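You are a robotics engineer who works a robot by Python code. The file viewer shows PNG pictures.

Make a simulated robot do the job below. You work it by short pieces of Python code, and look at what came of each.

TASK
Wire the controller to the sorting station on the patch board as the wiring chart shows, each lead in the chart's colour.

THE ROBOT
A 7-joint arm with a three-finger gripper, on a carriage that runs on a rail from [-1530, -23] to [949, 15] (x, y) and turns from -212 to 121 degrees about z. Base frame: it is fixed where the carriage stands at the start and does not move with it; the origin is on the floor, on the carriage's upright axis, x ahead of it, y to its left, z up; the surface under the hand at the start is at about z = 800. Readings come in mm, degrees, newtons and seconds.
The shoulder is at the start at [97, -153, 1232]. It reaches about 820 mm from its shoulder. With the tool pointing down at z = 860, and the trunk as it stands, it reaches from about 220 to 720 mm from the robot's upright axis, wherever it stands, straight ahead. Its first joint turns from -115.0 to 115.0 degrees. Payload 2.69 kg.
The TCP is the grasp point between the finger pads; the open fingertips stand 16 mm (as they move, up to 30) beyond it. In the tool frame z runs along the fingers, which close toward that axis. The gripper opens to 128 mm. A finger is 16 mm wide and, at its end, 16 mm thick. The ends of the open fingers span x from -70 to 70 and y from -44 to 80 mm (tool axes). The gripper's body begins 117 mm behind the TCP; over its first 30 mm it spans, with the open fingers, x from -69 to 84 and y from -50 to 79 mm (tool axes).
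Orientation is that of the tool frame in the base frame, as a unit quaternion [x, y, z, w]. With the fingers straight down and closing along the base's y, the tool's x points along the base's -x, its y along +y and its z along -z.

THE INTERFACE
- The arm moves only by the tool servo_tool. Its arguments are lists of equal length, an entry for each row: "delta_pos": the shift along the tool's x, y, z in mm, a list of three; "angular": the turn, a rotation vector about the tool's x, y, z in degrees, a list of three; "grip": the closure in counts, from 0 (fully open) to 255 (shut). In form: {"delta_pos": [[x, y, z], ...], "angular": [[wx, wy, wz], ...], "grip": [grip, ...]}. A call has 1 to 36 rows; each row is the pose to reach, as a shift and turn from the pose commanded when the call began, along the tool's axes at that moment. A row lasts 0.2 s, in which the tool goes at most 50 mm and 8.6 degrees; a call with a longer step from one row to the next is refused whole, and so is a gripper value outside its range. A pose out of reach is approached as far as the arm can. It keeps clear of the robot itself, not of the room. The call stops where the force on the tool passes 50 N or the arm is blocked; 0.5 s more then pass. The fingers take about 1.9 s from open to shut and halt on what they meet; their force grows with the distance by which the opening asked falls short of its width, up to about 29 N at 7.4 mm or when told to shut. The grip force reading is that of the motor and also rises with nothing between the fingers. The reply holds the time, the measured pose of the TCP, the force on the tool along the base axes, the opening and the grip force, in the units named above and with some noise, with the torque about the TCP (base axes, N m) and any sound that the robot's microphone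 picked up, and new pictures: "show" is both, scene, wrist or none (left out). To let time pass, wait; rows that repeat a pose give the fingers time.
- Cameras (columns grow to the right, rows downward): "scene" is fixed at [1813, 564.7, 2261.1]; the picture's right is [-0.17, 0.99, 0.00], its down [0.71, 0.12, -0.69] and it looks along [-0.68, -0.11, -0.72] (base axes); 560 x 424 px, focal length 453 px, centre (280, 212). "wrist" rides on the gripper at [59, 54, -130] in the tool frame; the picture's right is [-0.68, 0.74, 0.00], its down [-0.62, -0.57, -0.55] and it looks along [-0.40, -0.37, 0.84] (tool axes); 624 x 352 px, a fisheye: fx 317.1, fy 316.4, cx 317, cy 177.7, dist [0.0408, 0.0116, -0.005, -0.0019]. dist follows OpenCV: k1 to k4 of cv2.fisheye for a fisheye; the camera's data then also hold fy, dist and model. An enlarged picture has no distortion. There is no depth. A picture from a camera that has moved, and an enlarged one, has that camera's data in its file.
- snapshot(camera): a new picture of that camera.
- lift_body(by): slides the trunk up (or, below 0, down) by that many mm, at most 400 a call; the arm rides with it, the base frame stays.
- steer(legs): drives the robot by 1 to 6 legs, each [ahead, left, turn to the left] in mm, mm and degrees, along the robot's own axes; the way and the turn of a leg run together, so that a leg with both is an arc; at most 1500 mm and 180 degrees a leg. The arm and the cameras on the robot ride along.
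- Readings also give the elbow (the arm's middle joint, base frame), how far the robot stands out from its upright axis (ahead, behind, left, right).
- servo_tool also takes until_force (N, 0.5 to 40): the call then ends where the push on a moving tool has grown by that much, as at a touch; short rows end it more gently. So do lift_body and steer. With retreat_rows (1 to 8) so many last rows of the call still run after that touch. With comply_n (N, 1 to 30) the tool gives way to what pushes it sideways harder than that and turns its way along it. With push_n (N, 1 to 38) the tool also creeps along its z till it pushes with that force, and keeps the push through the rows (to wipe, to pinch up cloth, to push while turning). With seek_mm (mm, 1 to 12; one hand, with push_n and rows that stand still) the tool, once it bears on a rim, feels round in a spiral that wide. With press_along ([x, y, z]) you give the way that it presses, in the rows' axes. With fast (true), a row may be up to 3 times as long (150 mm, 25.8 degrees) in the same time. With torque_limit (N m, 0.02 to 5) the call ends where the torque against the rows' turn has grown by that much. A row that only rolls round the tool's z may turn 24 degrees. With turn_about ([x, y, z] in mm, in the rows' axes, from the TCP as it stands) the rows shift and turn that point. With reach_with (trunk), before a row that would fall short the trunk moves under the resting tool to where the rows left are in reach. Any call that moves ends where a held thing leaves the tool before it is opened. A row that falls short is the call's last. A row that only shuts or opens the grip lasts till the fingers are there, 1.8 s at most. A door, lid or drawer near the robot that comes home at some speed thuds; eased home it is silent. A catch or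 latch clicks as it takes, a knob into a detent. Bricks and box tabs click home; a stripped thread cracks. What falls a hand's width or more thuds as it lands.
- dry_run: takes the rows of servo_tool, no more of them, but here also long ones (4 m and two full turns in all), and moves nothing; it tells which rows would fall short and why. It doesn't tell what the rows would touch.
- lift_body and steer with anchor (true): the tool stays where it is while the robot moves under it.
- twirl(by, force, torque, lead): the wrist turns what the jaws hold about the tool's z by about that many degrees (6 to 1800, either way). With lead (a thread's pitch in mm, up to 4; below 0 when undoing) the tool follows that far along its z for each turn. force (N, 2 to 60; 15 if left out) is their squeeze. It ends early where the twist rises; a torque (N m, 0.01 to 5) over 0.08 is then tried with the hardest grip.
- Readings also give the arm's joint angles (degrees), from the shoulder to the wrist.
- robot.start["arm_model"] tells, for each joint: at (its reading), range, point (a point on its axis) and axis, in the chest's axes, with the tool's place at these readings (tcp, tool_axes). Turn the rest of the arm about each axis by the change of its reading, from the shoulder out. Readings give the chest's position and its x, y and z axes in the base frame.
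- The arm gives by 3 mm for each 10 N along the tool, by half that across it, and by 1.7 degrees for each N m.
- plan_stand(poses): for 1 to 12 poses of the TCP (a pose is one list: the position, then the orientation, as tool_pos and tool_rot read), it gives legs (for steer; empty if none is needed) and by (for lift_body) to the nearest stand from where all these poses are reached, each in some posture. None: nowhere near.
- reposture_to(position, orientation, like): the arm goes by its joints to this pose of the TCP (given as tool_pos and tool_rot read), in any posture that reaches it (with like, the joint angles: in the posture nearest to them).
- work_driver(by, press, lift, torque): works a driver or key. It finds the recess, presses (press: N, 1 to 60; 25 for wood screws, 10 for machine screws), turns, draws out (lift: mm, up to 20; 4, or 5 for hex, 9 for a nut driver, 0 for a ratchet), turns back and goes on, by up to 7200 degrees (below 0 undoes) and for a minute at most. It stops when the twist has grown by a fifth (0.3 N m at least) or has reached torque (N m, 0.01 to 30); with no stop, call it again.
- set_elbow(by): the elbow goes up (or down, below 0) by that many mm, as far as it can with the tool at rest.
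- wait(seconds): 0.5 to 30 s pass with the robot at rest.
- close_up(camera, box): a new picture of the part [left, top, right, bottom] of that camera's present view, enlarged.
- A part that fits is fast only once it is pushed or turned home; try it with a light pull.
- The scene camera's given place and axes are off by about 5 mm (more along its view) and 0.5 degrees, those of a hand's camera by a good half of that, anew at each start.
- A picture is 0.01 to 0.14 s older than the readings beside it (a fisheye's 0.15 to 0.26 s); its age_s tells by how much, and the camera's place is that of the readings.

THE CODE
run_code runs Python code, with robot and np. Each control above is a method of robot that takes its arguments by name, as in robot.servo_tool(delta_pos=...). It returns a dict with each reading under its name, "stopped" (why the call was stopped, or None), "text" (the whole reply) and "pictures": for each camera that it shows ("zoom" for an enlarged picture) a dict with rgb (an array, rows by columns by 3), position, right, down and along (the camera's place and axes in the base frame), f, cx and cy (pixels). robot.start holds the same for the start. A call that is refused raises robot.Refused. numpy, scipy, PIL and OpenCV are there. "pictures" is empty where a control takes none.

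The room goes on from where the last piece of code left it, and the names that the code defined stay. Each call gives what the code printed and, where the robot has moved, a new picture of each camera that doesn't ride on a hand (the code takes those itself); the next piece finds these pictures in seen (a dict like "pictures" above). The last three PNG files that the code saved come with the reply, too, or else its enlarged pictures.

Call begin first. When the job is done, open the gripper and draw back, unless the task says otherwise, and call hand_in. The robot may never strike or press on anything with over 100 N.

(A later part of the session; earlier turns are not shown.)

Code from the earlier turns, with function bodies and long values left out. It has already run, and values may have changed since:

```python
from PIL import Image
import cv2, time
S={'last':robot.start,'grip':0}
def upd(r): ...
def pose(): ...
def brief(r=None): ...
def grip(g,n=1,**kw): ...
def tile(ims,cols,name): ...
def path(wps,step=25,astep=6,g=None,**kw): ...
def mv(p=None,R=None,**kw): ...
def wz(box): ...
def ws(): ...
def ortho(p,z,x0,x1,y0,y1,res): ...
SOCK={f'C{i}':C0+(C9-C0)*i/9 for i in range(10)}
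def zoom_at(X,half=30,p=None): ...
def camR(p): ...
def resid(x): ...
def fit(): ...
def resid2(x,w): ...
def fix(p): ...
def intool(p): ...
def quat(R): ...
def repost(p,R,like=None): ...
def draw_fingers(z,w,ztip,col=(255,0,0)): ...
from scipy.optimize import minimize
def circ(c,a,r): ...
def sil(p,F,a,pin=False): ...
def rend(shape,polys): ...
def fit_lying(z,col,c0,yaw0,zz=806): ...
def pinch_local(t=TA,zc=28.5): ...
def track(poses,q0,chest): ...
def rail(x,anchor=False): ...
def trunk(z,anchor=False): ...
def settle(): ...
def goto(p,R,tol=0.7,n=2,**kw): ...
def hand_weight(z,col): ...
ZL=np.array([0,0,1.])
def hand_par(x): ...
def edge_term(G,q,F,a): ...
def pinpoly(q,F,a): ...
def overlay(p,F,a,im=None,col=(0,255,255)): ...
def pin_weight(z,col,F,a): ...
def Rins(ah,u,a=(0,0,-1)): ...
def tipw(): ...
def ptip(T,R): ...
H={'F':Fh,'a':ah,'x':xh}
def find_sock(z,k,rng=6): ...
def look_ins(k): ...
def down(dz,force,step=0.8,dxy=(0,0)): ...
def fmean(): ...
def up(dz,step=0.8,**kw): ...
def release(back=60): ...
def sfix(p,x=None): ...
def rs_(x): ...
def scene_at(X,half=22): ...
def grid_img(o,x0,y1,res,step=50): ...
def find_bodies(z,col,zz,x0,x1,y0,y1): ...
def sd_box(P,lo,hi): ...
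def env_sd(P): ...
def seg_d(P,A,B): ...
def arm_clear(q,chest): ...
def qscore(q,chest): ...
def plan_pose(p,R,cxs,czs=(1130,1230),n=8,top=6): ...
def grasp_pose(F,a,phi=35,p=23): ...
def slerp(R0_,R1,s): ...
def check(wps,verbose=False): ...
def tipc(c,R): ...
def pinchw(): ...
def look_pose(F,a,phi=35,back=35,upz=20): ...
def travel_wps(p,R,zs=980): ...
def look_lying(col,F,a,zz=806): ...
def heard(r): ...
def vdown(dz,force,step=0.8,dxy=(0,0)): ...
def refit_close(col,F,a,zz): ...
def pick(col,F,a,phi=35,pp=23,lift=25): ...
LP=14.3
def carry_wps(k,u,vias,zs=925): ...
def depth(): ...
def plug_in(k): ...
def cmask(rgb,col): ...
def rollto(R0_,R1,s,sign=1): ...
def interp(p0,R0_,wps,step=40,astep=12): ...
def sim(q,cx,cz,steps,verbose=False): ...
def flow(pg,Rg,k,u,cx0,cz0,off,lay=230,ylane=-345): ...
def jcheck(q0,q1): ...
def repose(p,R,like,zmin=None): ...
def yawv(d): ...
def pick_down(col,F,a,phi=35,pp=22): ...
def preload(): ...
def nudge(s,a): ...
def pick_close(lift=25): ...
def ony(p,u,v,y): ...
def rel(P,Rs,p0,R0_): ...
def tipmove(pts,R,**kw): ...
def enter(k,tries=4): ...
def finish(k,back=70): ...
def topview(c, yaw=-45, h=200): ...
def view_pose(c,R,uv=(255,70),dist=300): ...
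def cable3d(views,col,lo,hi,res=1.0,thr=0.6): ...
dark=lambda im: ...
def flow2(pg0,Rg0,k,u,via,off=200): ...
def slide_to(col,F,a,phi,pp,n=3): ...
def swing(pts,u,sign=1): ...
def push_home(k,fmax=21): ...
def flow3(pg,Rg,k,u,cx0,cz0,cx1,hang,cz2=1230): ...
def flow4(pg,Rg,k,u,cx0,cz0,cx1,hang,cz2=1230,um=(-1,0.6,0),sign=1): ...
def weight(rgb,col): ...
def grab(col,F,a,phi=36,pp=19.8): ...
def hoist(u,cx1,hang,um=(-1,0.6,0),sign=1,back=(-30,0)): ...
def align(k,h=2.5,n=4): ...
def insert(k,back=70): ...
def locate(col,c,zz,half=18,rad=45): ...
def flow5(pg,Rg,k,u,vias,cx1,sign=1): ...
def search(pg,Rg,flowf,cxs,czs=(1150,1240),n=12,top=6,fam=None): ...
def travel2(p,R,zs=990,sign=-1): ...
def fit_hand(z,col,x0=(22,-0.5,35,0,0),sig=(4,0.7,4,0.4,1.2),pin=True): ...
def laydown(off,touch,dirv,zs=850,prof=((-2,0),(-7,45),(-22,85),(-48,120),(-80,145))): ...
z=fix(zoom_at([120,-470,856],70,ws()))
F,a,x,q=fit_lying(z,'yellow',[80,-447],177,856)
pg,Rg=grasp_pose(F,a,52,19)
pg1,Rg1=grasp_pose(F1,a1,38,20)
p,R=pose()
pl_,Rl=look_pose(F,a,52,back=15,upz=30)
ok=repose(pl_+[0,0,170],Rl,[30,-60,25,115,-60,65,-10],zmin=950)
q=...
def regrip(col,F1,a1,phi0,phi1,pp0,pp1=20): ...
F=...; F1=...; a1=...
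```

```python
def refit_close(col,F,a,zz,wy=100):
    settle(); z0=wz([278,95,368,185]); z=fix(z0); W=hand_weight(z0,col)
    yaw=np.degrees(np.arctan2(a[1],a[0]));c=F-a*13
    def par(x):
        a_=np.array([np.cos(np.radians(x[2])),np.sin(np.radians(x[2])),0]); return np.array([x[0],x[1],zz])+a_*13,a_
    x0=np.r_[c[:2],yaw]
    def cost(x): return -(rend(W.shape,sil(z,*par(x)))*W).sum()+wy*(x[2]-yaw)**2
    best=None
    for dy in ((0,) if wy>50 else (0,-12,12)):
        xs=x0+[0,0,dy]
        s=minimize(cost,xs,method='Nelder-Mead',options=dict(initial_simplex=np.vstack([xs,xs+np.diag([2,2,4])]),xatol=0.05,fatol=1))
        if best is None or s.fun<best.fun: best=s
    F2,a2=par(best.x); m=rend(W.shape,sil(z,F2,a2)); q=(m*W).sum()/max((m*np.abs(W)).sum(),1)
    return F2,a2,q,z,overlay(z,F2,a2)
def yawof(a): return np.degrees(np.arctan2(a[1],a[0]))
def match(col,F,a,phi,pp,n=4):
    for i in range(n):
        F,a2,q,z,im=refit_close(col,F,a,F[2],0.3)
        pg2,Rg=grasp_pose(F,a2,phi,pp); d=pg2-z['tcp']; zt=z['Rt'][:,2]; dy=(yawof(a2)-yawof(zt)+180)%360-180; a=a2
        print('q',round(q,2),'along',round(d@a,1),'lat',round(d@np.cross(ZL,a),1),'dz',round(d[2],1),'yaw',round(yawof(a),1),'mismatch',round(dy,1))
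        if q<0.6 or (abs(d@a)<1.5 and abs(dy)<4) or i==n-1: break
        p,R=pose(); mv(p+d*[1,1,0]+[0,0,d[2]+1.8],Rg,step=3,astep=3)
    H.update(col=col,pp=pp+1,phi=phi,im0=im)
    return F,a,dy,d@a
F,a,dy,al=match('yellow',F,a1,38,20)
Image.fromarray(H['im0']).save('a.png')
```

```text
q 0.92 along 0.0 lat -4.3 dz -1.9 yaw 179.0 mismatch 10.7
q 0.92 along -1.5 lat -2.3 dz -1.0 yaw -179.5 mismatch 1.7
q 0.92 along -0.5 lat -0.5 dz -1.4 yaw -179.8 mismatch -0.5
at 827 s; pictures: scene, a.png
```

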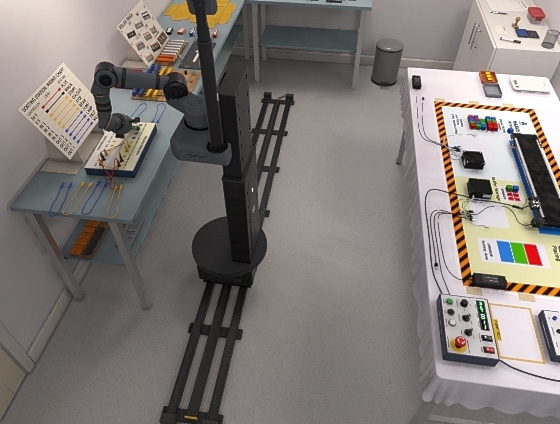

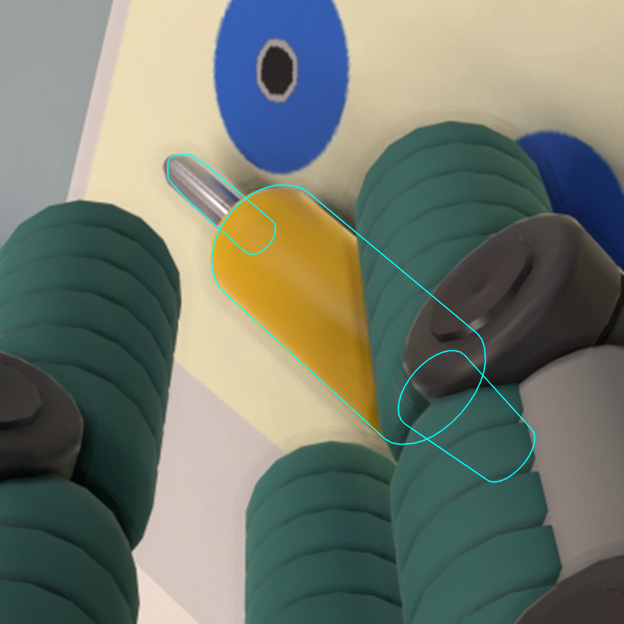

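```python
def close_caged():
    r=vdown(5,4,0.7); grip(219,1); vdown(3,4,0.5); preload(); return pick_close()
if close_caged():
    imh=np.array(Image.open('a.png'))[60:484,724:1148]
    T=tipw(); w=swing([[T[0]+10,T[1],930],[110,-530,1030],[280,-540,1030]],[-1,0,0])
    if check(w):
        path(w,step=15,astep=5); rail(300); p,R=pose(); print(tipw())
        im1=scene_at([240,-520,930],36)['rgb']
        K=SOCK['C3']
        tipmove([K+[30,0,110],K+[-10,0,50],K+[0,0,9]],H['R'],step=10); settle(); brief()
        tile([imh,im1,scene_at([240,-520,930],36)['rgb'],ws()['rgb']],2,'a.png')
```

```text
closed w 15.9 25.7 [1.1, -1.2, 3.3]
lifted w 15.9
hand [21.26 -0.83 38.51 -0.24 -0.42] 0.91
dry: every row is in reach | own: err 0.1 clear [162. 123.] min|j6| 61.0 end [  41.  -39.   29.  102.   25.   72. -110.]
[ 376.61 -538.55 1029.33]
dry: every row is in reach | own: err 0.0 clear [159. 196.] min|j6| 74.0 end [  48.  -24.   63.   78.   18.   75. -131.]
t 849.7 pos [167.3, -563.4, 910.9] rot [0.245, 0.912, 0.089, 0.316] F [-0.4, -0.4, -1.1] w 15.9 gf 25.2 J [47.4, -23.4, 63.2, 78.1, 17.9, 74.8, -131.1] stop None
at 850 s; pictures: scene, a.png
```

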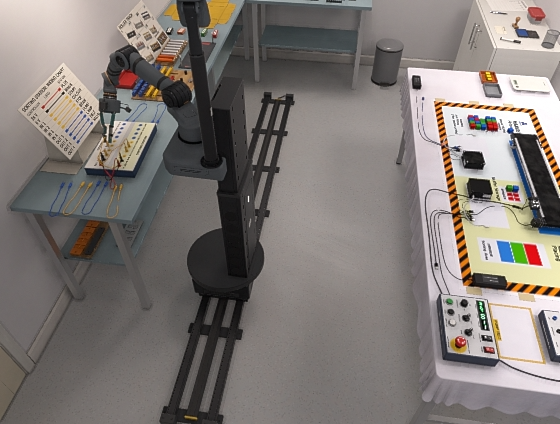

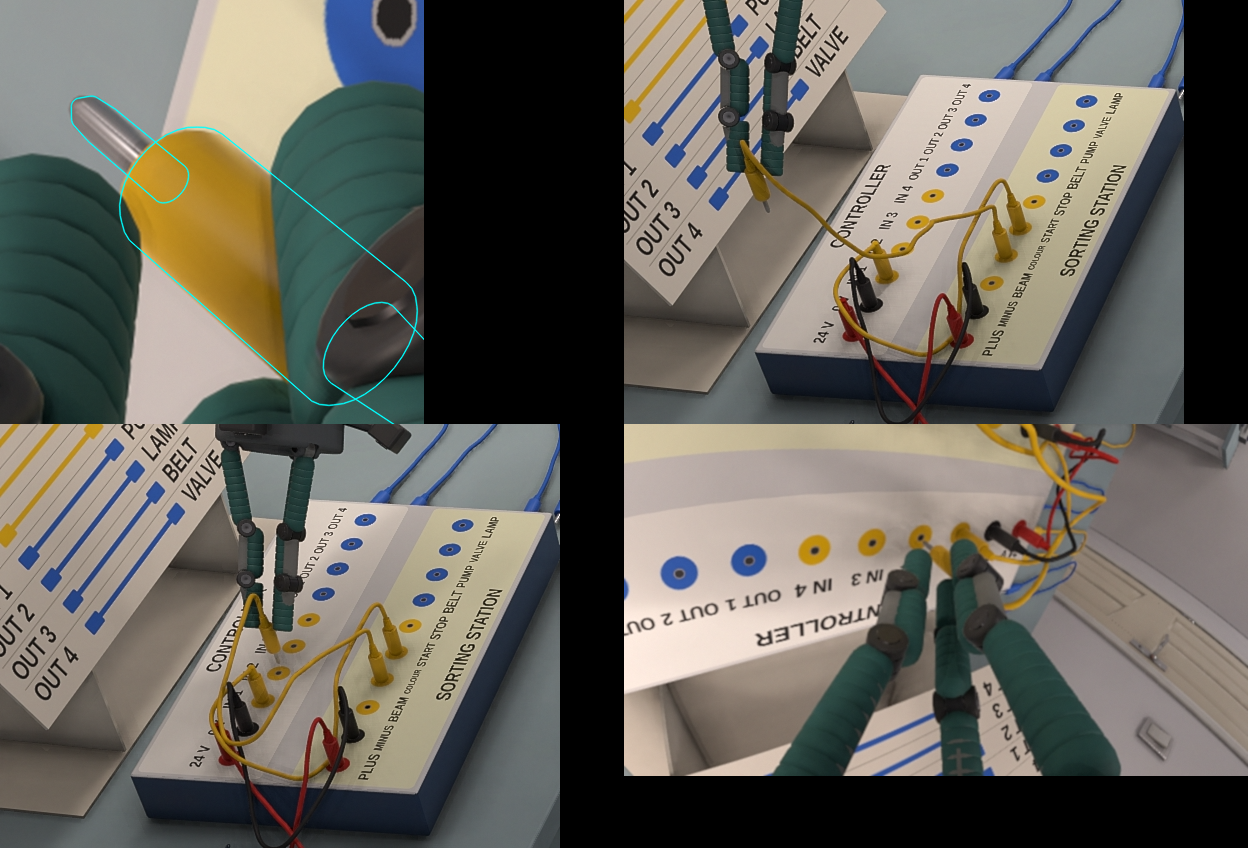

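```python
insert('C3')
```

```text
C3 tip-sock [-3.36  0.86  8.29] q 0.44 sock dev [ 1.  -1.4  0. ] cam-read [ 0.7 -0.7 -0.1] axis [-0. -0. -1.]
C3 tip-sock [ 0.13 -1.29  3.59] q 0.43 sock dev [0.4 0.1 0. ] cam-read [-0.6 -0.4  0.3] axis [-0.  0. -1.]
C3 tip-sock [0.88 0.63 2.29] q 0.38 sock dev [ 2.  -0.9  0. ] cam-read [ 0.2 -0.5  0.3] axis [-0.  0. -1.]
C3 tip-sock [-0.28  0.39  3.45] q 0.39 sock dev [ 1.1 -1.1  0. ] cam-read [ 0.3  0.1 -0.2] axis [-0. -0. -1.]
enter depth -5.7 F [0.8, -2.4, 2.3] free []
 push depth -7.0 F [-0.1 -0.3  6.7] []
 push depth -12.5 F [ 0.4 -2.4  8.9] []
 push depth -13.5 F [-0.4 -0.8  8.9] ['heard: snap']
 seat depth -13.6 F [-1.9  1.8 16.4] []
 eased -13.5 [-0.2 -0.6  5. ]
C3 tip-sock [ -0.36   0.22 -13.23] q 0.26 sock dev [ 1.5 -0.4  0. ] cam-read [0.3 0.4 0.3] axis [ 0. -0. -1.]
open F [0.0, 0.8, 1.0] 20.5
t 871.3 pos [125.9, -562.7, 953.5] rot [0.245, 0.91, 0.089, 0.322] F [-0.6, -0.7, 0.9] w 24.7 gf 0.1 J [48.1, -19.4, 61.1, 70.6, 9.1, 87.4, -132.5] stop None
at 871 s; pictures: scene, a.png
```

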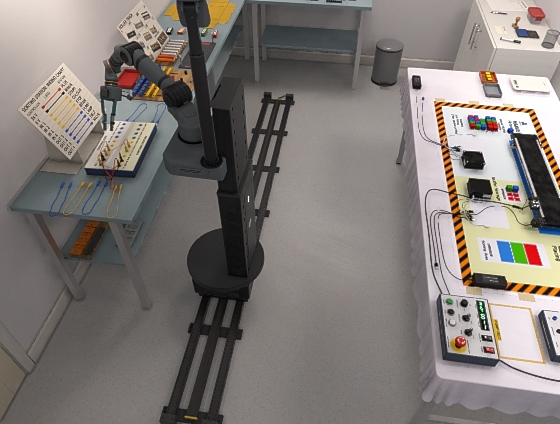

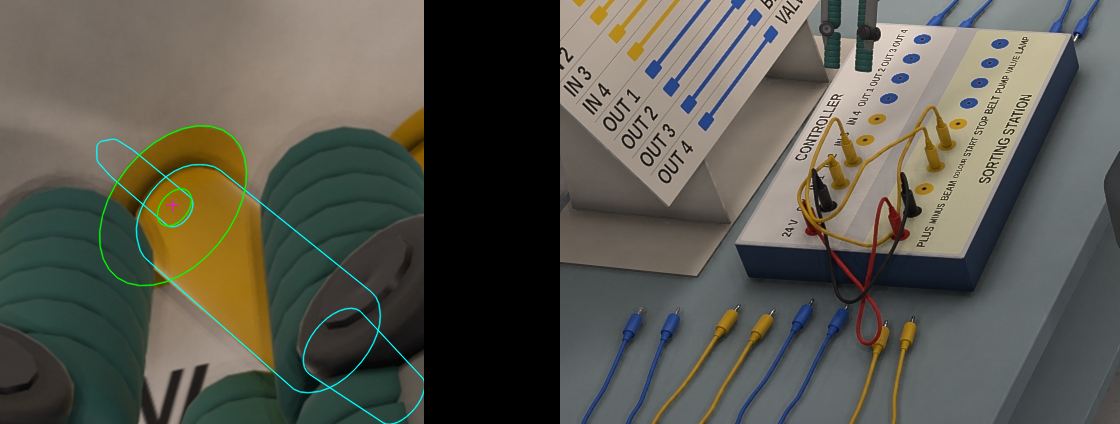

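```python
z,f=locate('yellow',[410,-596],806,half=14,rad=50)
F,a=max(f,key=lambda t:t[0][1])[:2]
pg,Rg=grasp_pose(F,a,35,19.8)
def flow6(pg,Rg,k,u,cx0,cz0,cx1,hang,um,zh=1290,cz2=1230):
    Ri=Rins(H['a'],u);Rm=Rins(H['a'],um);T0=pg+Rg@(H['F']+H['a']*LP);K=SOCK[k]
    dz=1360-cz0;T1=np.r_[T0[0]+45,T0[1],890];T2=np.r_[T0[0]+70,T0[1],1230];T3=np.r_[np.array(hang[:2],float)-[cx1-cx0,0],zh]
    st=[('p',[ptip(T1,Rg)]),('trunk',1360)]
    T1=T1+[0,0,dz]
    st.append(('p',[ptip(T1+(T2-T1)*s,slerp(Rg,Rm,s)) for s in(.25,.5,.75,1)]))
    st.append(('p',[ptip(T3,Ri)]))
    st+=[('rail',cx1),('p',[ptip(np.r_[hang[:2],1080],Ri)]),('trunk',cz2),('p',[ptip(K+[0,0,60],Ri),ptip(K,Ri)])]
    return st
for cx1,um in ((360,(-1,0.6,0)),(-200,(0.3,1,0)),(-260,(0.3,1,0))):
    print(cx1); res=search(pg,Rg,lambda cx,cz:flow6(pg,Rg,'S5',[0,1,0],cx,cz,cx1,[0,-540],um),[300,450,600,750],czs=(1160,),top=4)
```

```text
yellow centre,yaw [ 409.5  -577.81 -180.63] q 0.83 0.7
yellow centre,yaw [ 408.42 -615.87 -180.93] q 0.85 0.72
360
26 600 1160 [-42.  49.  78.  77. -96.  66. -18.] [ -33.  109.   60.  107.   78.   43. -141.]
9 750 1160 [ -22.   43.   77.   79. -108.   59.  -15.] [ -24.  100.   59.  114.   84.   43. -150.]
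1 300 1160 [-26. -10.  91.  41. -75. 109. -41.] [  97.  -75.   57.  132.  147.   54. -168.]
1 450 1160 [-12. -12.  77.  79. -76.  80. -16.] [  -3.   79.   57.  129.   99.   47. -171.]
-200
1 450 1160 [ -4. -24.  78.  76. -73.  83. -18.] [  22. -100.   62.  101.  -91.   45.  171.]
1 750 1160 [ 62. -68.  84.  58. -85.  79. -34.] [  58. -131.   74.   66.  -72.   51.  135.]
0 300 1160 [-23. -14.  92.  39. -75. 110. -42.] [  36. -113.   66.   88.  -82.   47.  156.]
-1 300 1160 [-21. -17.  92.  38. -76. 112. -43.] [  57. -130.   73.   68.  -73.   51.  136.]
-260
19 450 1160 [  8. -39.  81.  69. -72.  89. -23.] [  30. -109.   72.   70.  -72.   54.  141.]
18 600 1160 [ 23. -40.  76.  83. -81.  75. -13.] [ 17. -97.  67.  85. -78.  49. 154.]
17 600 1160 [ 29. -47.  77.  79. -80.  77. -16.] [  33. -111.   73.   67.  -71.   55.  138.]
11 450 1160 [ 12. -44.  82.  66. -72.  91. -25.] [  38. -116.   76.   60.  -69.   58.  131.]
at 871 s; pictures: 1071_zoom.png
```

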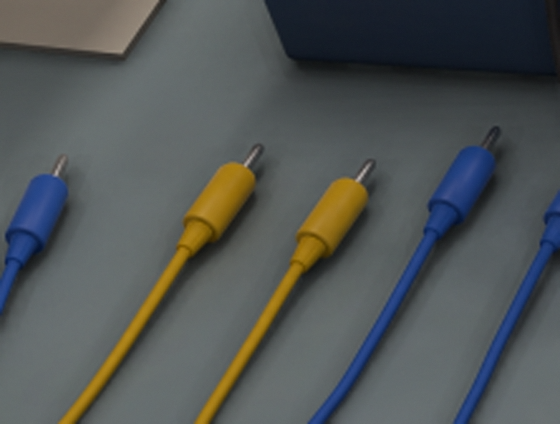

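```python
p,R=pose(); mv(p+[60,20,130],R); rail(600); trunk(1170); brief()
pl_,Rl=look_pose(F,a,35,back=40)
ok=repose(pl_+[40,0,140],Rl,[-35,40,58,85,-96,80,-25],zmin=930)
if ok and check([(pl_,Rl)]):
    r=mv(pl_,Rl,g=210,step=15); brief()
    F_,a_,q,im=look_lying('yellow',F,a); tile([im,ws()['rgb']],2,'a.png')
```

```text
t 876.4 pos [484.3, -539.6, 1062.1] rot [0.246, 0.91, 0.088, 0.322] F [-0.1, 0.0, -0.4] w 24.7 gf 0.0 J [47.8, -24.7, 38.1, 84.1, 7.6, 94.1, -125.8] stop None
repose [-43.  36.  53.  91. -85.  78. -32.] 0.0 clear(env,zmin,arm,self) [118. 918. 216. 197.]
not done
at 876 s; pictures: scene
```

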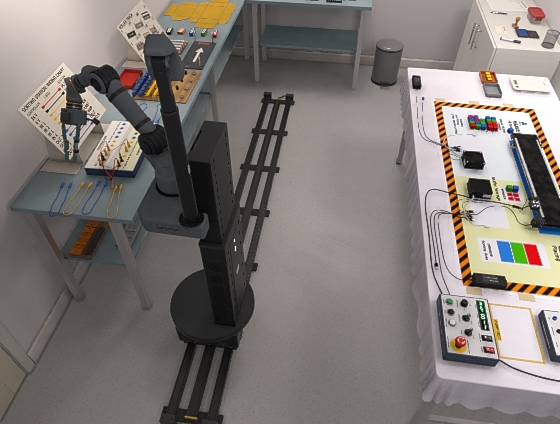

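```python
ok=repose(pl_+[40,0,175],Rl,[-40,40,50,91,-88,80,-32],zmin=930)
if ok and check([(pl_,Rl)]):
    r=mv(pl_,Rl,g=210,step=15); brief()
    F_,a_,q,im=look_lying('yellow',F,a); tile([im,ws()['rgb']],2,'a.png')
```

```text
repose [-43.  36.  48.  91. -84.  81. -38.] 0.1 clear(env,zmin,arm,self) [133. 933. 224. 197.]
t 879.5 pos [519.0, -578.5, 1024.0] rot [0.236, 0.856, -0.116, -0.446] F [0.1, 0.0, -0.1] w 24.7 gf 0.1 J [-38.8, 30.2, 46.9, 92.9, -83.4, 81.5, -36.5] stop None
dry: every row is in reach | own: err 0.0 clear [134. 212.] min|j6| 69.0 end [-36.  32.  74.  85. -92.  69. -14.]
t 882.4 pos [476.5, -577.4, 849.8] rot [0.233, 0.856, -0.118, -0.447] F [-0.4, 0.1, -0.7] w 22.1 gf 0.1 J [-37.5, 34.3, 74.5, 84.2, -92.2, 69.1, -14.2] stop None
lying [ 409.39 -577.89  179.7 ] q 0.81 moved [-0.1 -0.2  0. ]
at 883 s; pictures: scene, a.png
```

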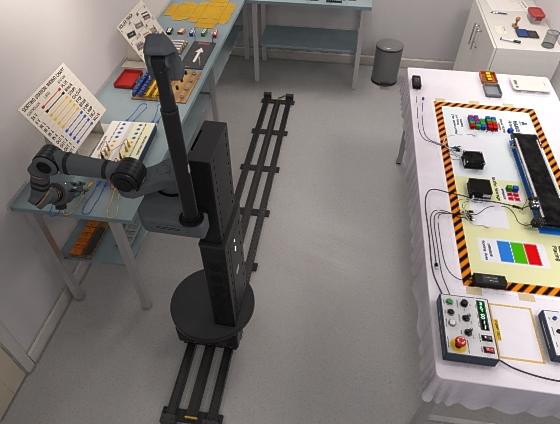

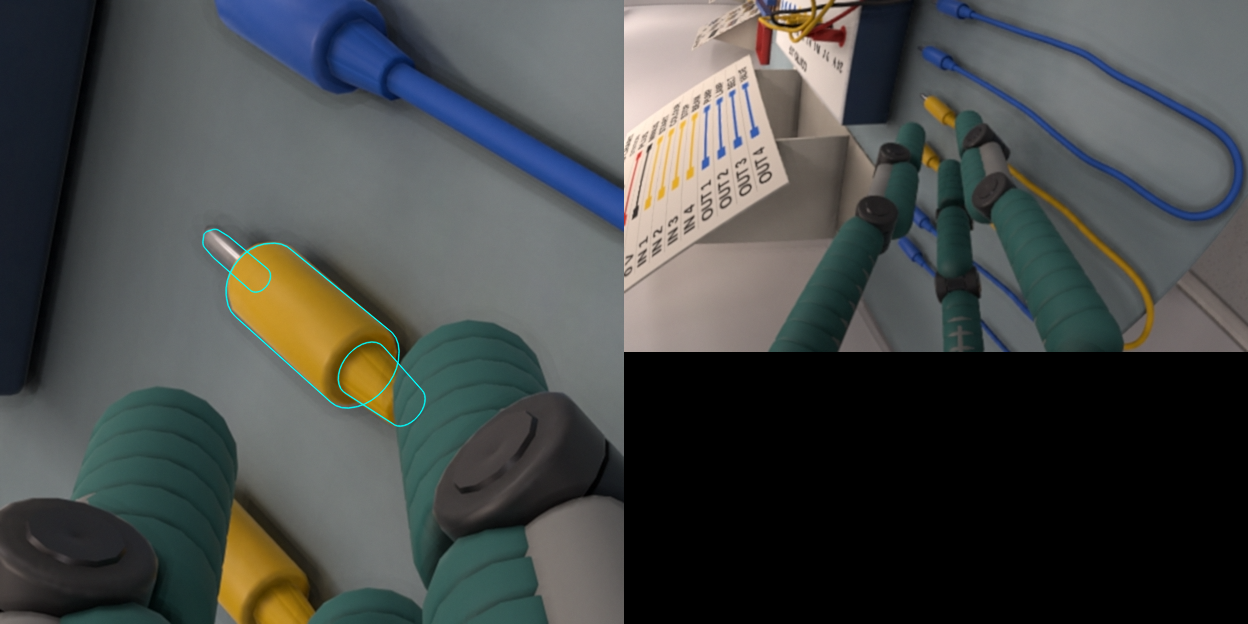

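```python
def hoist(u,cx1,hang,um=(-1,0.6,0),sign=1,back=(-30,0),zh=1230):
    p,R=pose();T0=tipw();Ri=Rins(H['a'],u);Rm=Rins(H['a'],um);H['R']=Ri
    r=mv(*ptip([T0[0]+back[0],T0[1]+back[1],900],R),step=12)
    trunk(1360);T1=tipw();T2=np.r_[T0[0]+back[0]*1.6,T0[1]+back[1]*1.6,zh]
    cx0=S['last']['chest position'][0];T3=np.r_[np.array(hang[:2],float)-[cx1-cx0,0.0153*(cx1-cx0)],zh]
    w=[ptip(T1+(T2-T1)*s,rollto(R,Rm,s,sign)) for s in(.25,.5,.75,1)]+[ptip(T3,Ri)]
    if not check(w): return False
    r=path(w,step=15,astep=5)
    if r['stopped']: return False
    rail(cx1); tipmove([hang],Ri,step=10); upd(robot.wait(seconds=6)); brief(); print(tipw()); return True
F,a=F_,a_
if grab('yellow',F,a,35,19.3):
    imh=np.array(Image.open('a.png'))[60:484,724:1148]
    if hoist([0,1,0],370,[-10,-535,1215],back=(45,0),zh=1290):
        zs_=scene_at([20,-530,1000],55)
        tile([imh,zs_['rgb'],ws()['rgb']],2,'a.png')
```

```text
close refit q 0.97 d [ 0.8  0.9 -7.3]
touch1 0.4 True
touch2 -0.9 False w 17.9
preload [-0.3, 0.0, 4.1] z -1.0 q 0.93 along -1.5 lat -1.2 dz -0.2
closed w 16.1 28.8 [1.9, 2.6, 4.4]
lifted w 16.1
hand [19.42 -0.83 35.81 -0.13  0.52] 0.94
dry: every row is in reach | own: err 0.2 clear [289. 203.] min|j6| 57.0 end [ 11.  56.  22.  88.  19.  71. -74.]
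dry: every row is in reach | own: err 0.0 clear [494. 211.] min|j6| 60.0 end [  8.  61.  29.  94.  28.  60. -82.]
t 919.1 pos [-9.6, -510.3, 1266.9] rot [0.825, 0.475, -0.159, 0.263] F [-0.6, -0.4, 0.5] w 16.1 gf 29.2 J [7.7, 60.5, 29.1, 94.6, 28.5, 59.4, -82.0] stop None
[ -10.14 -534.34 1214.79]
at 919 s; pictures: scene, a.png
```

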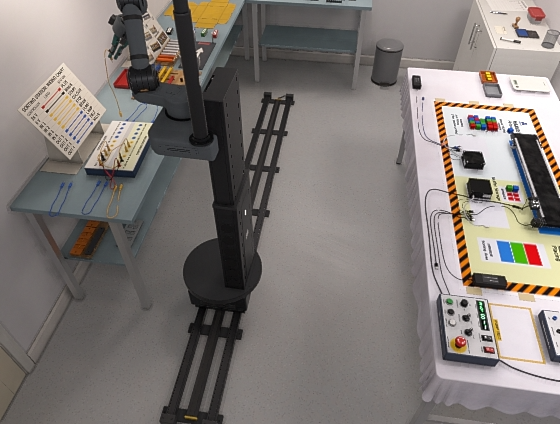

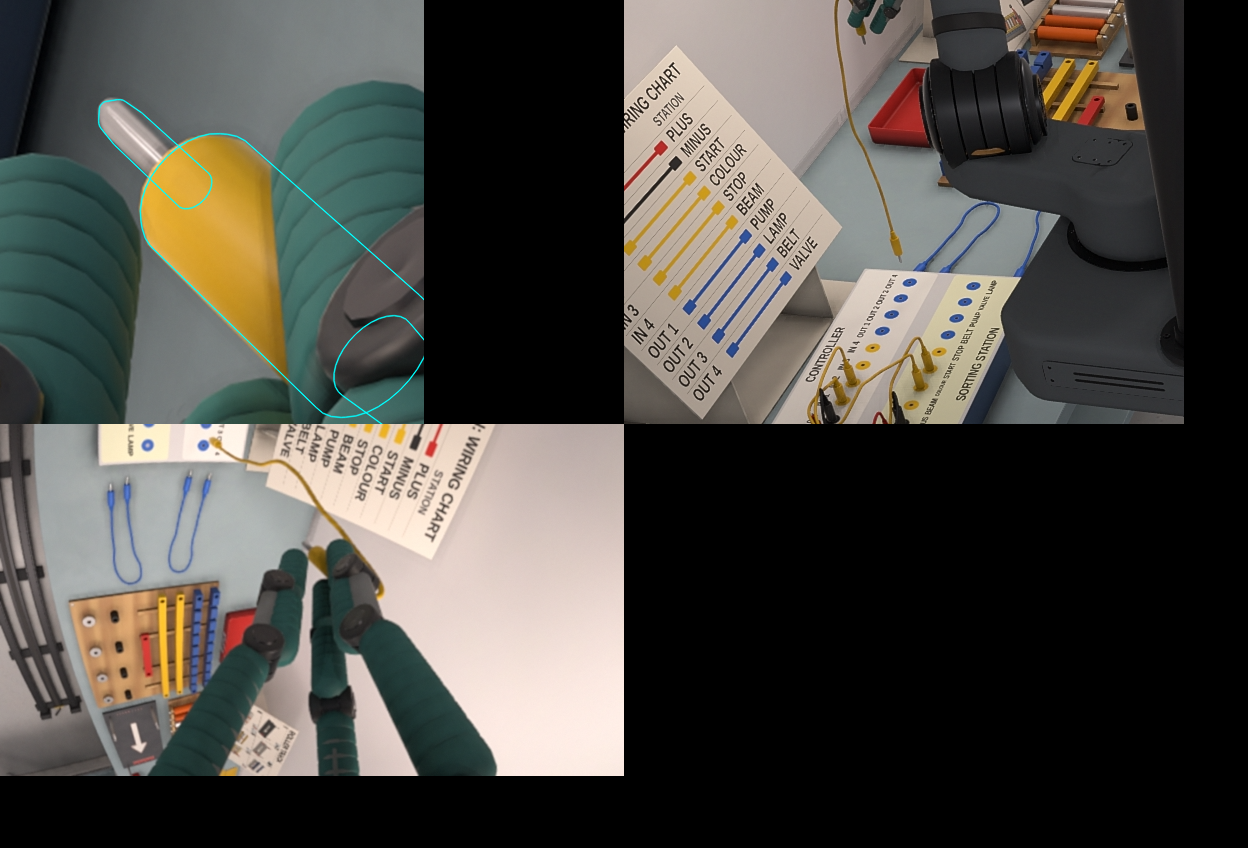

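```python
def cmask_soft(rgb,col):
    hsv=cv2.cvtColor(rgb,cv2.COLOR_RGB2HSV).astype(int);H_,Sa,V=hsv[...,0],hsv[...,1],hsv[...,2]
    return ((H_>12)&(H_<30)&(Sa>105)&(V>50)) if col=='yellow' else ((H_>102)&(H_<122)&(Sa>100)&(V>45))
def hang_shape(col,T=None):
    T=tipw() if T is None else T
    zs=scene_at(T+[10,-20,-150],42); zw=fix(wz([140,0,420,200]))
    P=cable3d([zw,zs],lambda im:cmask_soft(im,col),T+[-110,-130,-335],T+[110,100,70],res=2.0,thr=0.25)
    for zz in np.arange(T[2]+50,T[2]-335,-30):
        m=np.abs(P[:,2]-zz)<4
        if m.any(): print(int(zz-T[2]),(np.median(P[m],0)-T)[:2].round(0),P[m].std(0)[:2].round(0),m.sum(),end=' | ')
    return P,zs,zw
P,zs,zw=hang_shape('yellow'); tile([zs['rgb'],zw['rgb']],2,'a.png')
```

```text
50 [82. 22.] [29. 12.] 53 | 20 [2. 0.] [21. 11.] 208 | -10 [ 10. -30.] [2. 3.] 31 | -40 [-40. -62.] [26. 14.] 222 | -70 [-54. -74.] [38. 21.] 119 | -100 [ 30. -30.] [1. 2.] 22 | -130 [ 18. -32.] [2. 1.] 20 | -160 [ 12. -34.] [1. 2.] 20 | -190 [  6. -34.] [1. 2.] 20 | -220 [  4. -34.] [1. 2.] 24 | -250 [  3. -36.] [2. 2.] 28 | -280 [  4. -34.] [4. 5.] 160 | -310 [ -4. -42.] [3. 4.] 104 |
at 920 s; pictures: a.png
```

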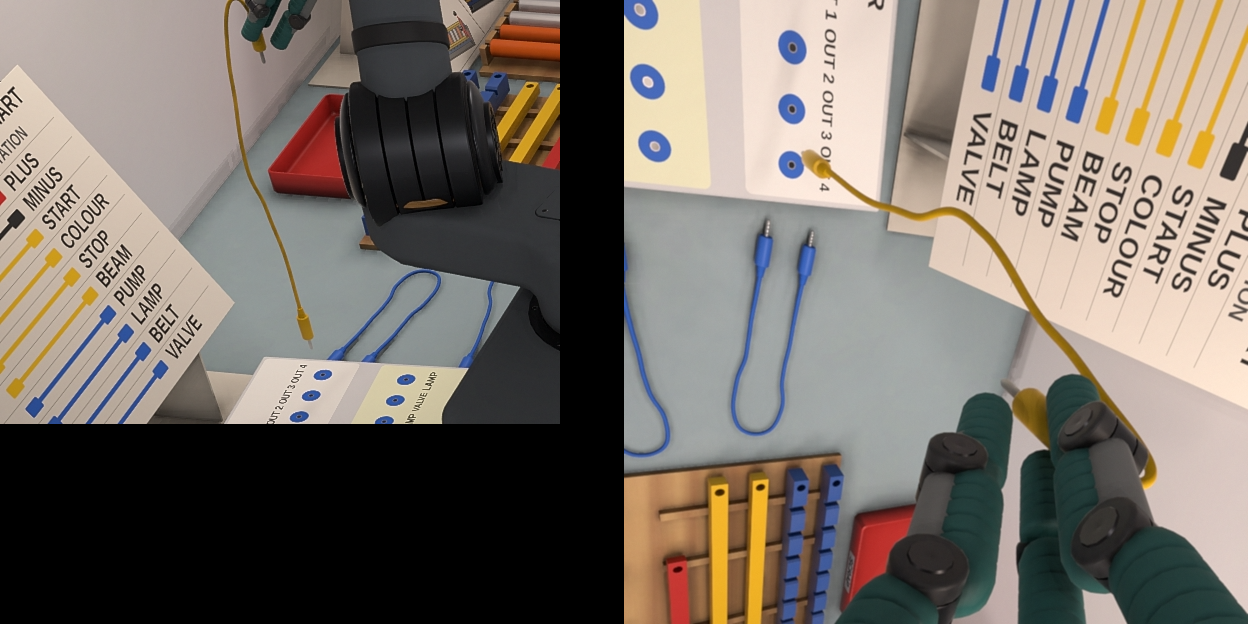

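```python
off=np.array([3,-35,-320.])
laydown(off,[-40,-535],yawv(0),prof=((-2,0),(-10,35),(-30,65),(-60,85),(-110,100),(-150,112))); print(tipw())
v0=ws(); im0=scene_at([40,-530,900],30)['rgb']
tile([v0['rgb'],im0],2,'a.png')
```

```text
dry: every row is in reach | own: err 0.0 clear [513. 210.] min|j6| 59.0 end [ 12.  62.  33.  94.  30.  60. -90.]
dry: every row is in reach | own: err 0.0 clear [351. 190.] min|j6| 40.0 end [ -16.   88.   53.  108.   71.   40. -128.]
[  69.06 -501.14 1017.49]
at 932 s; pictures: scene, a.png
```

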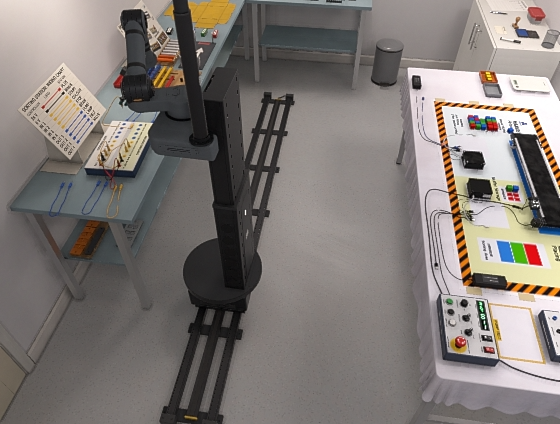

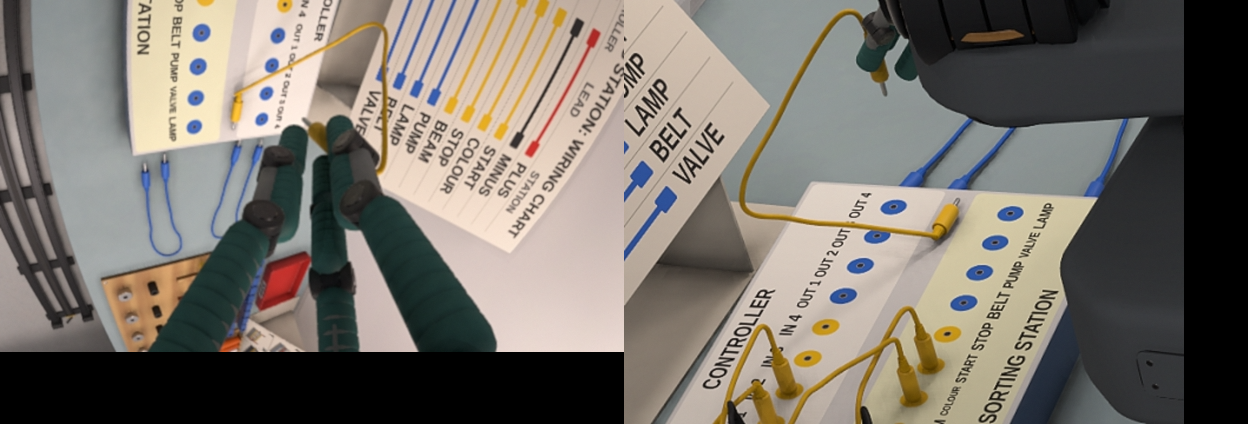

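```python
K=SOCK['S5']; R=H['R']
tipmove([[95,-475,1010]],R,step=8); trunk(1250); 
tipmove([K+[0,20,25],K+[0,0,8]],R,step=8); brief(); v0=ws()
if insert('S5'):
    v=ws(); im=np.array(Image.open('a.png')); tile([im[:,:424],v['rgb']],2,'a.png')
```

```text
dry: every row is in reach | own: err 0.0 clear [345. 161.] min|j6| 40.0 end [ -23.   98.   54.  112.   74.   40. -135.]
dry: every row is in reach | own: err 0.0 clear [196. 133.] min|j6| 39.0 end [ -29.  102.   61.  109.   83.   39. -143.]
t 940.1 pos [117.1, -455.3, 909.6] rot [0.825, 0.474, -0.159, 0.264] F [0.8, 0.0, 0.4] w 16.1 gf 29.1 J [-30.0, 102.6, 60.9, 108.5, 82.7, 39.5, -142.8] stop None
S5 tip-sock [1.24 0.99 8.57] q 0.35 sock dev [-0.7 -1.3  0. ] cam-read [-1.3  0.1  0.3] axis [-0. -0. -1.]
S5 tip-sock [-0.59 -0.27  2.13] q 0.37 sock dev [ 0.1 -0.7  0. ] cam-read [ 0.2  0.1 -0.9] axis [-0. -0. -1.]
enter depth -5.4 F [-0.5, -0.6, 2.8] free []
 push depth -7.5 F [ 0.  -1.6  7.4] []
 push depth -10.6 F [ 0.6 -0.1 11.1] []
 push depth -12.9 F [0.5 0.2 9.6] ['heard: snap']
 seat depth -13.0 F [ 1.5 -1.6 16.7] []
 eased -13.0 [ 0.  -0.2  7. ]
S5 tip-sock [  0.2   -0.37 -13.24] q 0.23 sock dev [ 0.4 -1.1  0. ] cam-read [-0.1 -0.5 -0.2] axis [-0.   -0.01 -1.  ]
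open F [0.2, -0.1, -0.1] 20.5
t 959.1 pos [117.1, -413.1, 957.7] rot [0.824, 0.475, -0.161, 0.264] F [1.0, -0.6, 0.7] w 24.8 gf 0.0 J [-28.3, 107.7, 51.0, 116.5, 73.1, 41.1, -140.5] stop None
at 959 s; pictures: scene, a.png
```

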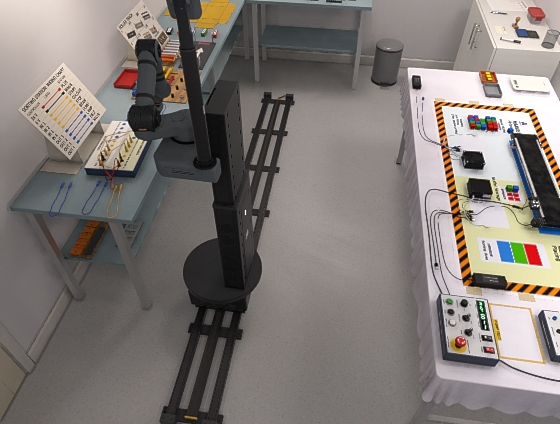

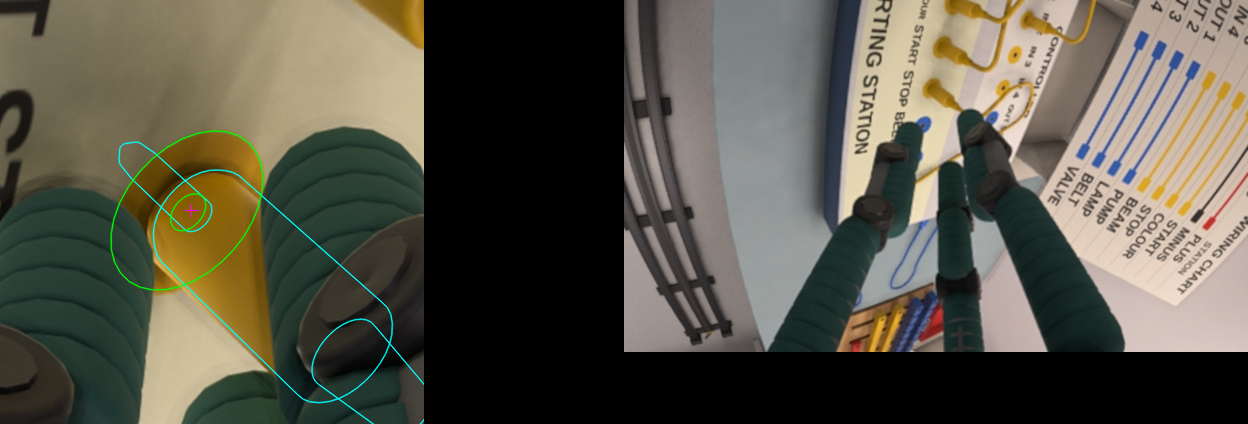

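```python
def survey(c,cx,x0,x1,y0,y1,zz=856,dist=290):
    p,R=pose(); mv(p+[0,0,70],R); rail(cx)
    vp=view_pose([c[0],c[1],zz],R,uv=(250,60),dist=dist)
    if check([vp]): path([vp])
    settle(); v=ws(); z=fix(zoom_at([c[0],c[1],zz],85,v))
    o=grid_img(ortho(fix(v),zz,x0,x1,y0,y1,(x1-x0)/600),x0,y1,(x1-x0)/600,50)
    tile([o,scene_at([c[0]+40,c[1],zz+20],30)['rgb']],2,'a.png'); return z
z=survey([20,-500],250,-120,220,-660,-340)
f=find_bodies(z,'yellow',856,-70,100,-600,-400)
```

```text
dry: every row is in reach | own: err 0.0 clear [288. 161.] min|j6| 39.0 end [ -30.   99.   41.  119.   74.   39. -127.]
yellow centre,yaw [ -14.73 -482.31 -176.19] q 0.89 0.72
at 963 s; pictures: scene, a.png
```

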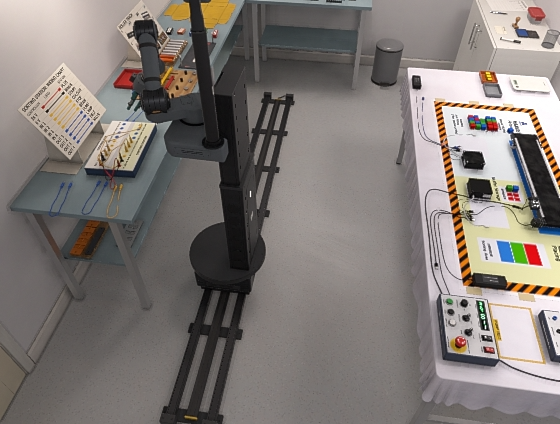

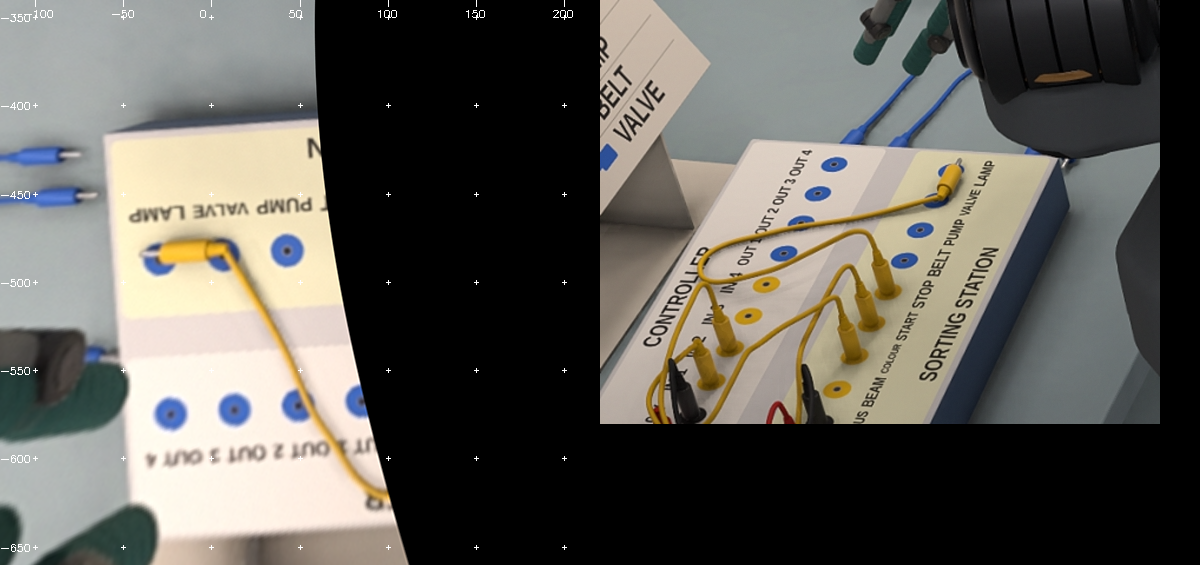

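```python
F,a=f[0][:2]
p,R=pose(); mv(p+[0,0,90],R); trunk(1200); rail(170); brief()
pl_,Rl=look_pose(F,a,40,back=32,upz=24)
ok=repose(pl_+[0,0,170],Rl,[25,-45,35,100,-70,85,-25],zmin=950)
if ok and check([(pl_,Rl)]):
    mv(pl_+[0,0,40],Rl,g=210); r=mv(pl_,Rl,step=8,until_force=4); brief()
    F_,a_,q,im=look_lying('yellow',F,a,856); tile([im,scene_at([100,-490,900],22)['rgb']],2,'a.png')
```

```text
t 967.2 pos [-61.0, -472.2, 1046.4] rot [0.824, 0.475, -0.16, 0.264] F [-0.4, -0.2, -0.6] w 24.8 gf 0.1 J [-21.3, 90.6, 23.9, 123.9, 54.1, 43.0, -106.6] stop None
repose [ 27. -59.  28. 122. -70.  80. -21.] 0.0 clear(env,zmin,arm,self) [106. 955. 287.  71.]
t 971.9 pos [43.9, -478.7, 1073.2] rot [0.206, 0.882, -0.121, -0.406] F [0.1, -0.1, -0.2] w 24.8 gf 0.1 J [23.9, -54.3, 27.5, 124.0, -71.0, 78.4, -20.2] stop None
dry: every row is in reach | own: err 0.0 clear [143.  93.] min|j6| 60.0 end [ 28. -60.  60. 117. -77.  60.  10.]
t 975.6 pos [45.4, -476.9, 902.5] rot [0.203, 0.883, -0.126, -0.403] F [-0.2, -0.5, -0.9] w 22.6 gf 0.1 J [29.2, -61.6, 59.8, 116.7, -76.1, 60.4, 10.0] stop None
lying [ -13.68 -481.42 -174.95] q 0.78 moved [1.1 0.6 0. ]
at 976 s; pictures: scene, a.png
```

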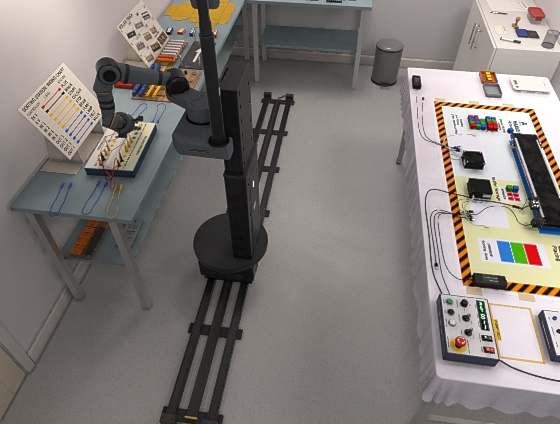

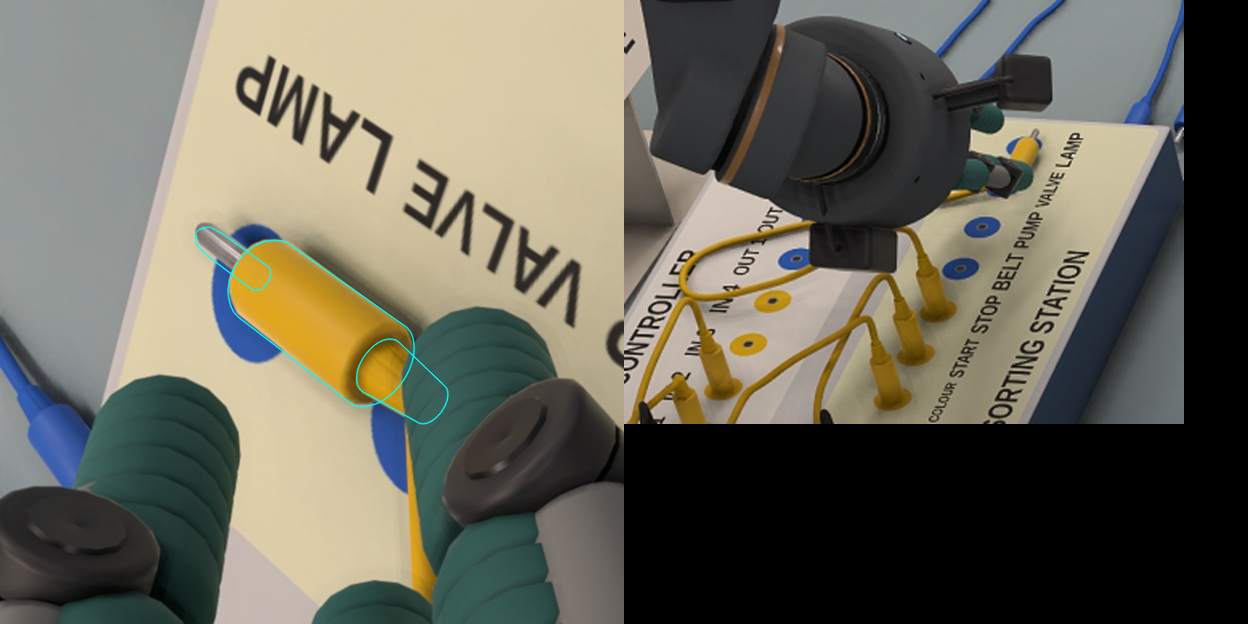

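```python
def to_ctrl(k,cx,high=None):
    K=SOCK[k]; T=tipw(); cx0=S['last']['chest position'][0]; dx=cx-cx0
    high=np.r_[K[0]+150,K[1]+25,1030] if high is None else np.array(high,float)
    end=high-[max(dx,0),0,0]
    w=swing([[T[0]+10*np.sign(end[0]-T[0]),T[1],max(T[2],930)],(np.r_[T[:2],1000]+end)/2+[0,0,10],end],[-1,0,0])
    if not check(w): return False
    r=path(w,step=15,astep=5)
    if r['stopped']: return False
    if abs(dx)>5: rail(cx)
    r=tipmove([K+[30,0,110],K+[-10,0,50],K+[0,0,9]],H['R'],step=10); settle(); brief()
    return r is not None and not r['stopped']
F,a=F_,yawv(184.3)
if grab('yellow',F,a,39,20.3):
    imh=np.array(Image.open('a.png'))[60:484,724:1148]
    if to_ctrl('C4',280):
        tile([imh,scene_at([200,-520,930],36)['rgb'],ws()['rgb']],2,'a.png')
```

```text
close refit q 0.93 d [-2.2 -1.4 -6.6]
close refit q 0.94 d [ 0.5 -0.  -6. ]
touch1 2.6 True
touch2 0.6 True w 17.5
preload [0.1, -0.1, 5.1] z 0.4 q 0.93 along -0.6 lat -0.7 dz 0.1
closed w 15.7 28.6 [-0.4, 1.7, 3.4]
lifted w 15.7
hand [21.48 -0.91 39.63 -0.26 -0.06] 0.92
dry: every row is in reach | own: err 0.2 clear [164. 100.] min|j6| 54.0 end [  45.  -36.   32.   99.   23.   76. -116.]
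dry: every row is in reach | own: err 0.0 clear [157. 205.] min|j6| 78.0 end [  49.  -23.   67.   72.   16.   79. -133.]
t 1003.6 pos [130.6, -566.2, 910.9] rot [0.243, 0.909, 0.091, 0.327] F [0.0, -0.5, -0.3] w 15.7 gf 29.1 J [47.7, -21.4, 67.6, 70.9, 15.0, 80.1, -133.0] stop None
at 1004 s; pictures: scene, a.png
```

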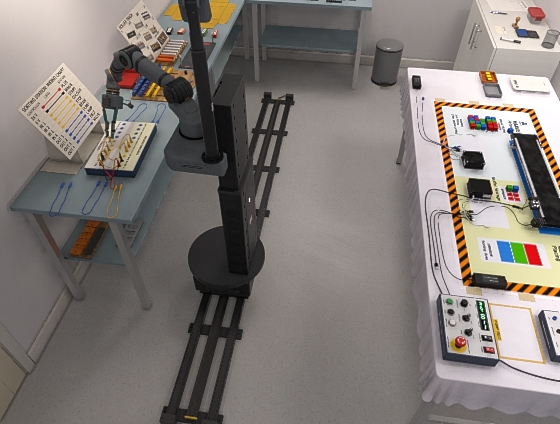

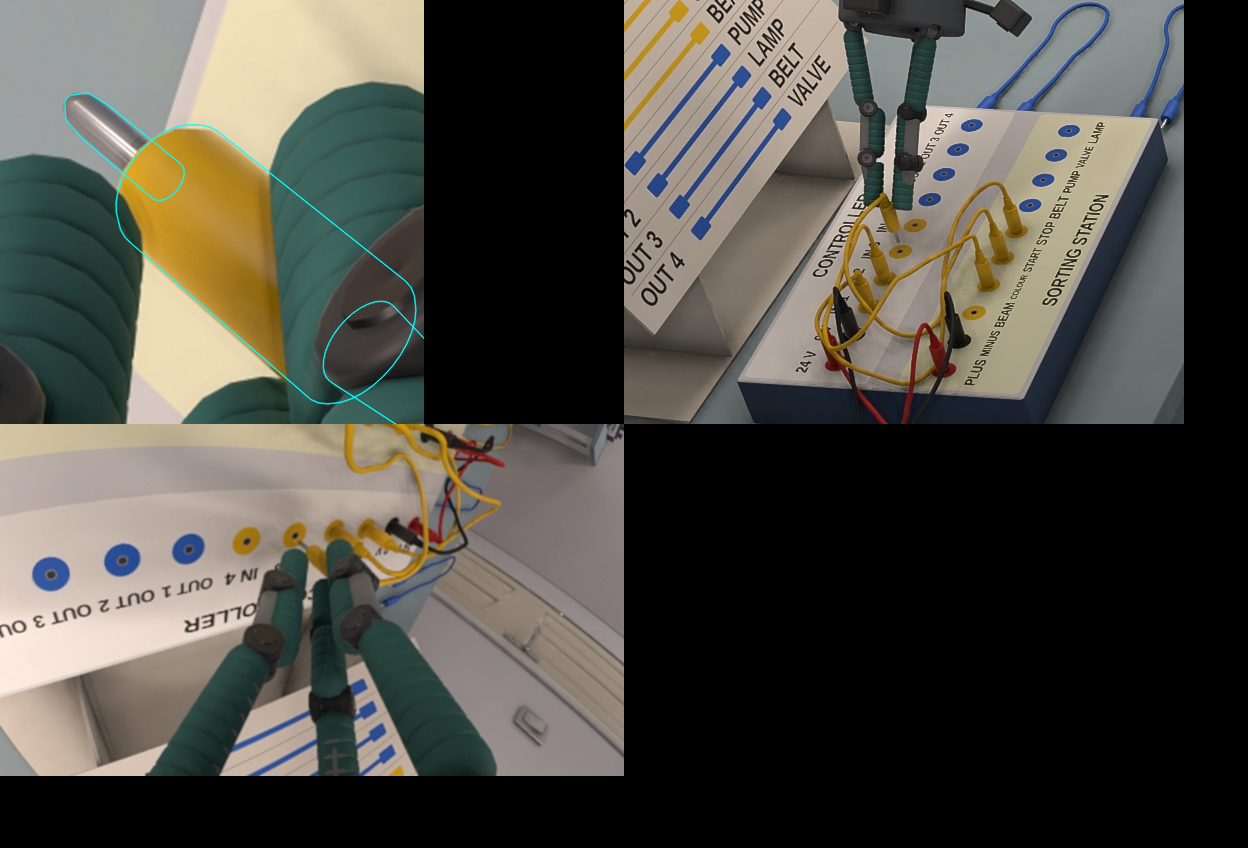

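```python
if insert('C4'):
    z,f=locate('yellow',[402,-440],806,half=14,rad=45)
    im=z['rgb']
    for t in f: im=overlay(z,t[0],t[1],im)
    tile([np.array(Image.open('a.png'))[:,:424],im],2,'a.png')
```

```text
C4 tip-sock [-2.2  -0.27  7.94] q 0.44 sock dev [1.3 0.1 0. ] cam-read [ 0.9 -0.5 -0.8] axis [ 0.01  0.   -1.  ]
C4 tip-sock [-1.34 -1.26  3.38] q 0.35 sock dev [1. 0. 0.] cam-read [-0.9  0.3  0.8] axis [ 0.  0. -1.]
C4 tip-sock [ 1.93 -0.12  1.32] q 0.39 sock dev [0.1 0.1 0. ] cam-read [-0.1  0.   0.1] axis [ 0.  0. -1.]
C4 tip-sock [-1.23  0.93  3.46] q 0.34 sock dev [ 1.7 -0.6  0. ] cam-read [ 0.1 -0.9  1.2] axis [ 0.    0.01 -1.  ]
enter depth -4.5 F [-1.2, 1.7, 4.2] free []
 push depth -7.4 F [-0.5 -0.3  5.6] []
 push depth -8.8 F [-0.6 -0.  10.2] []
 push depth -12.1 F [-0.8  0.6  8.8] ['heard: snap']
 seat depth -13.6 F [-0.6  2.3 16.2] []
 eased -13.6 [ 0.  -0.3  2.4]
C4 tip-sock [  0.46  -0.2  -13.77] q 0.25 sock dev [0.4 0.7 0. ] cam-read [-0.3  0.7 -0.2] axis [ 0.01 -0.   -1.  ]
open F [-1.1, 0.8, 1.4] 20.3
t 1024.2 pos [88.1, -565.4, 952.7] rot [0.242, 0.908, 0.089, 0.329] F [-0.5, -0.4, -1.2] w 25.4 gf 0.1 J [48.5, -17.6, 65.2, 64.0, 6.5, 92.0, -134.8] stop None
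yellow centre,yaw [ 396.93 -428.   -167.92] q 0.86 0.75
yellow centre,yaw [ 407.43 -452.22 -168.99] q 0.46 0.41
at 1024 s; pictures: scene, a.png
```

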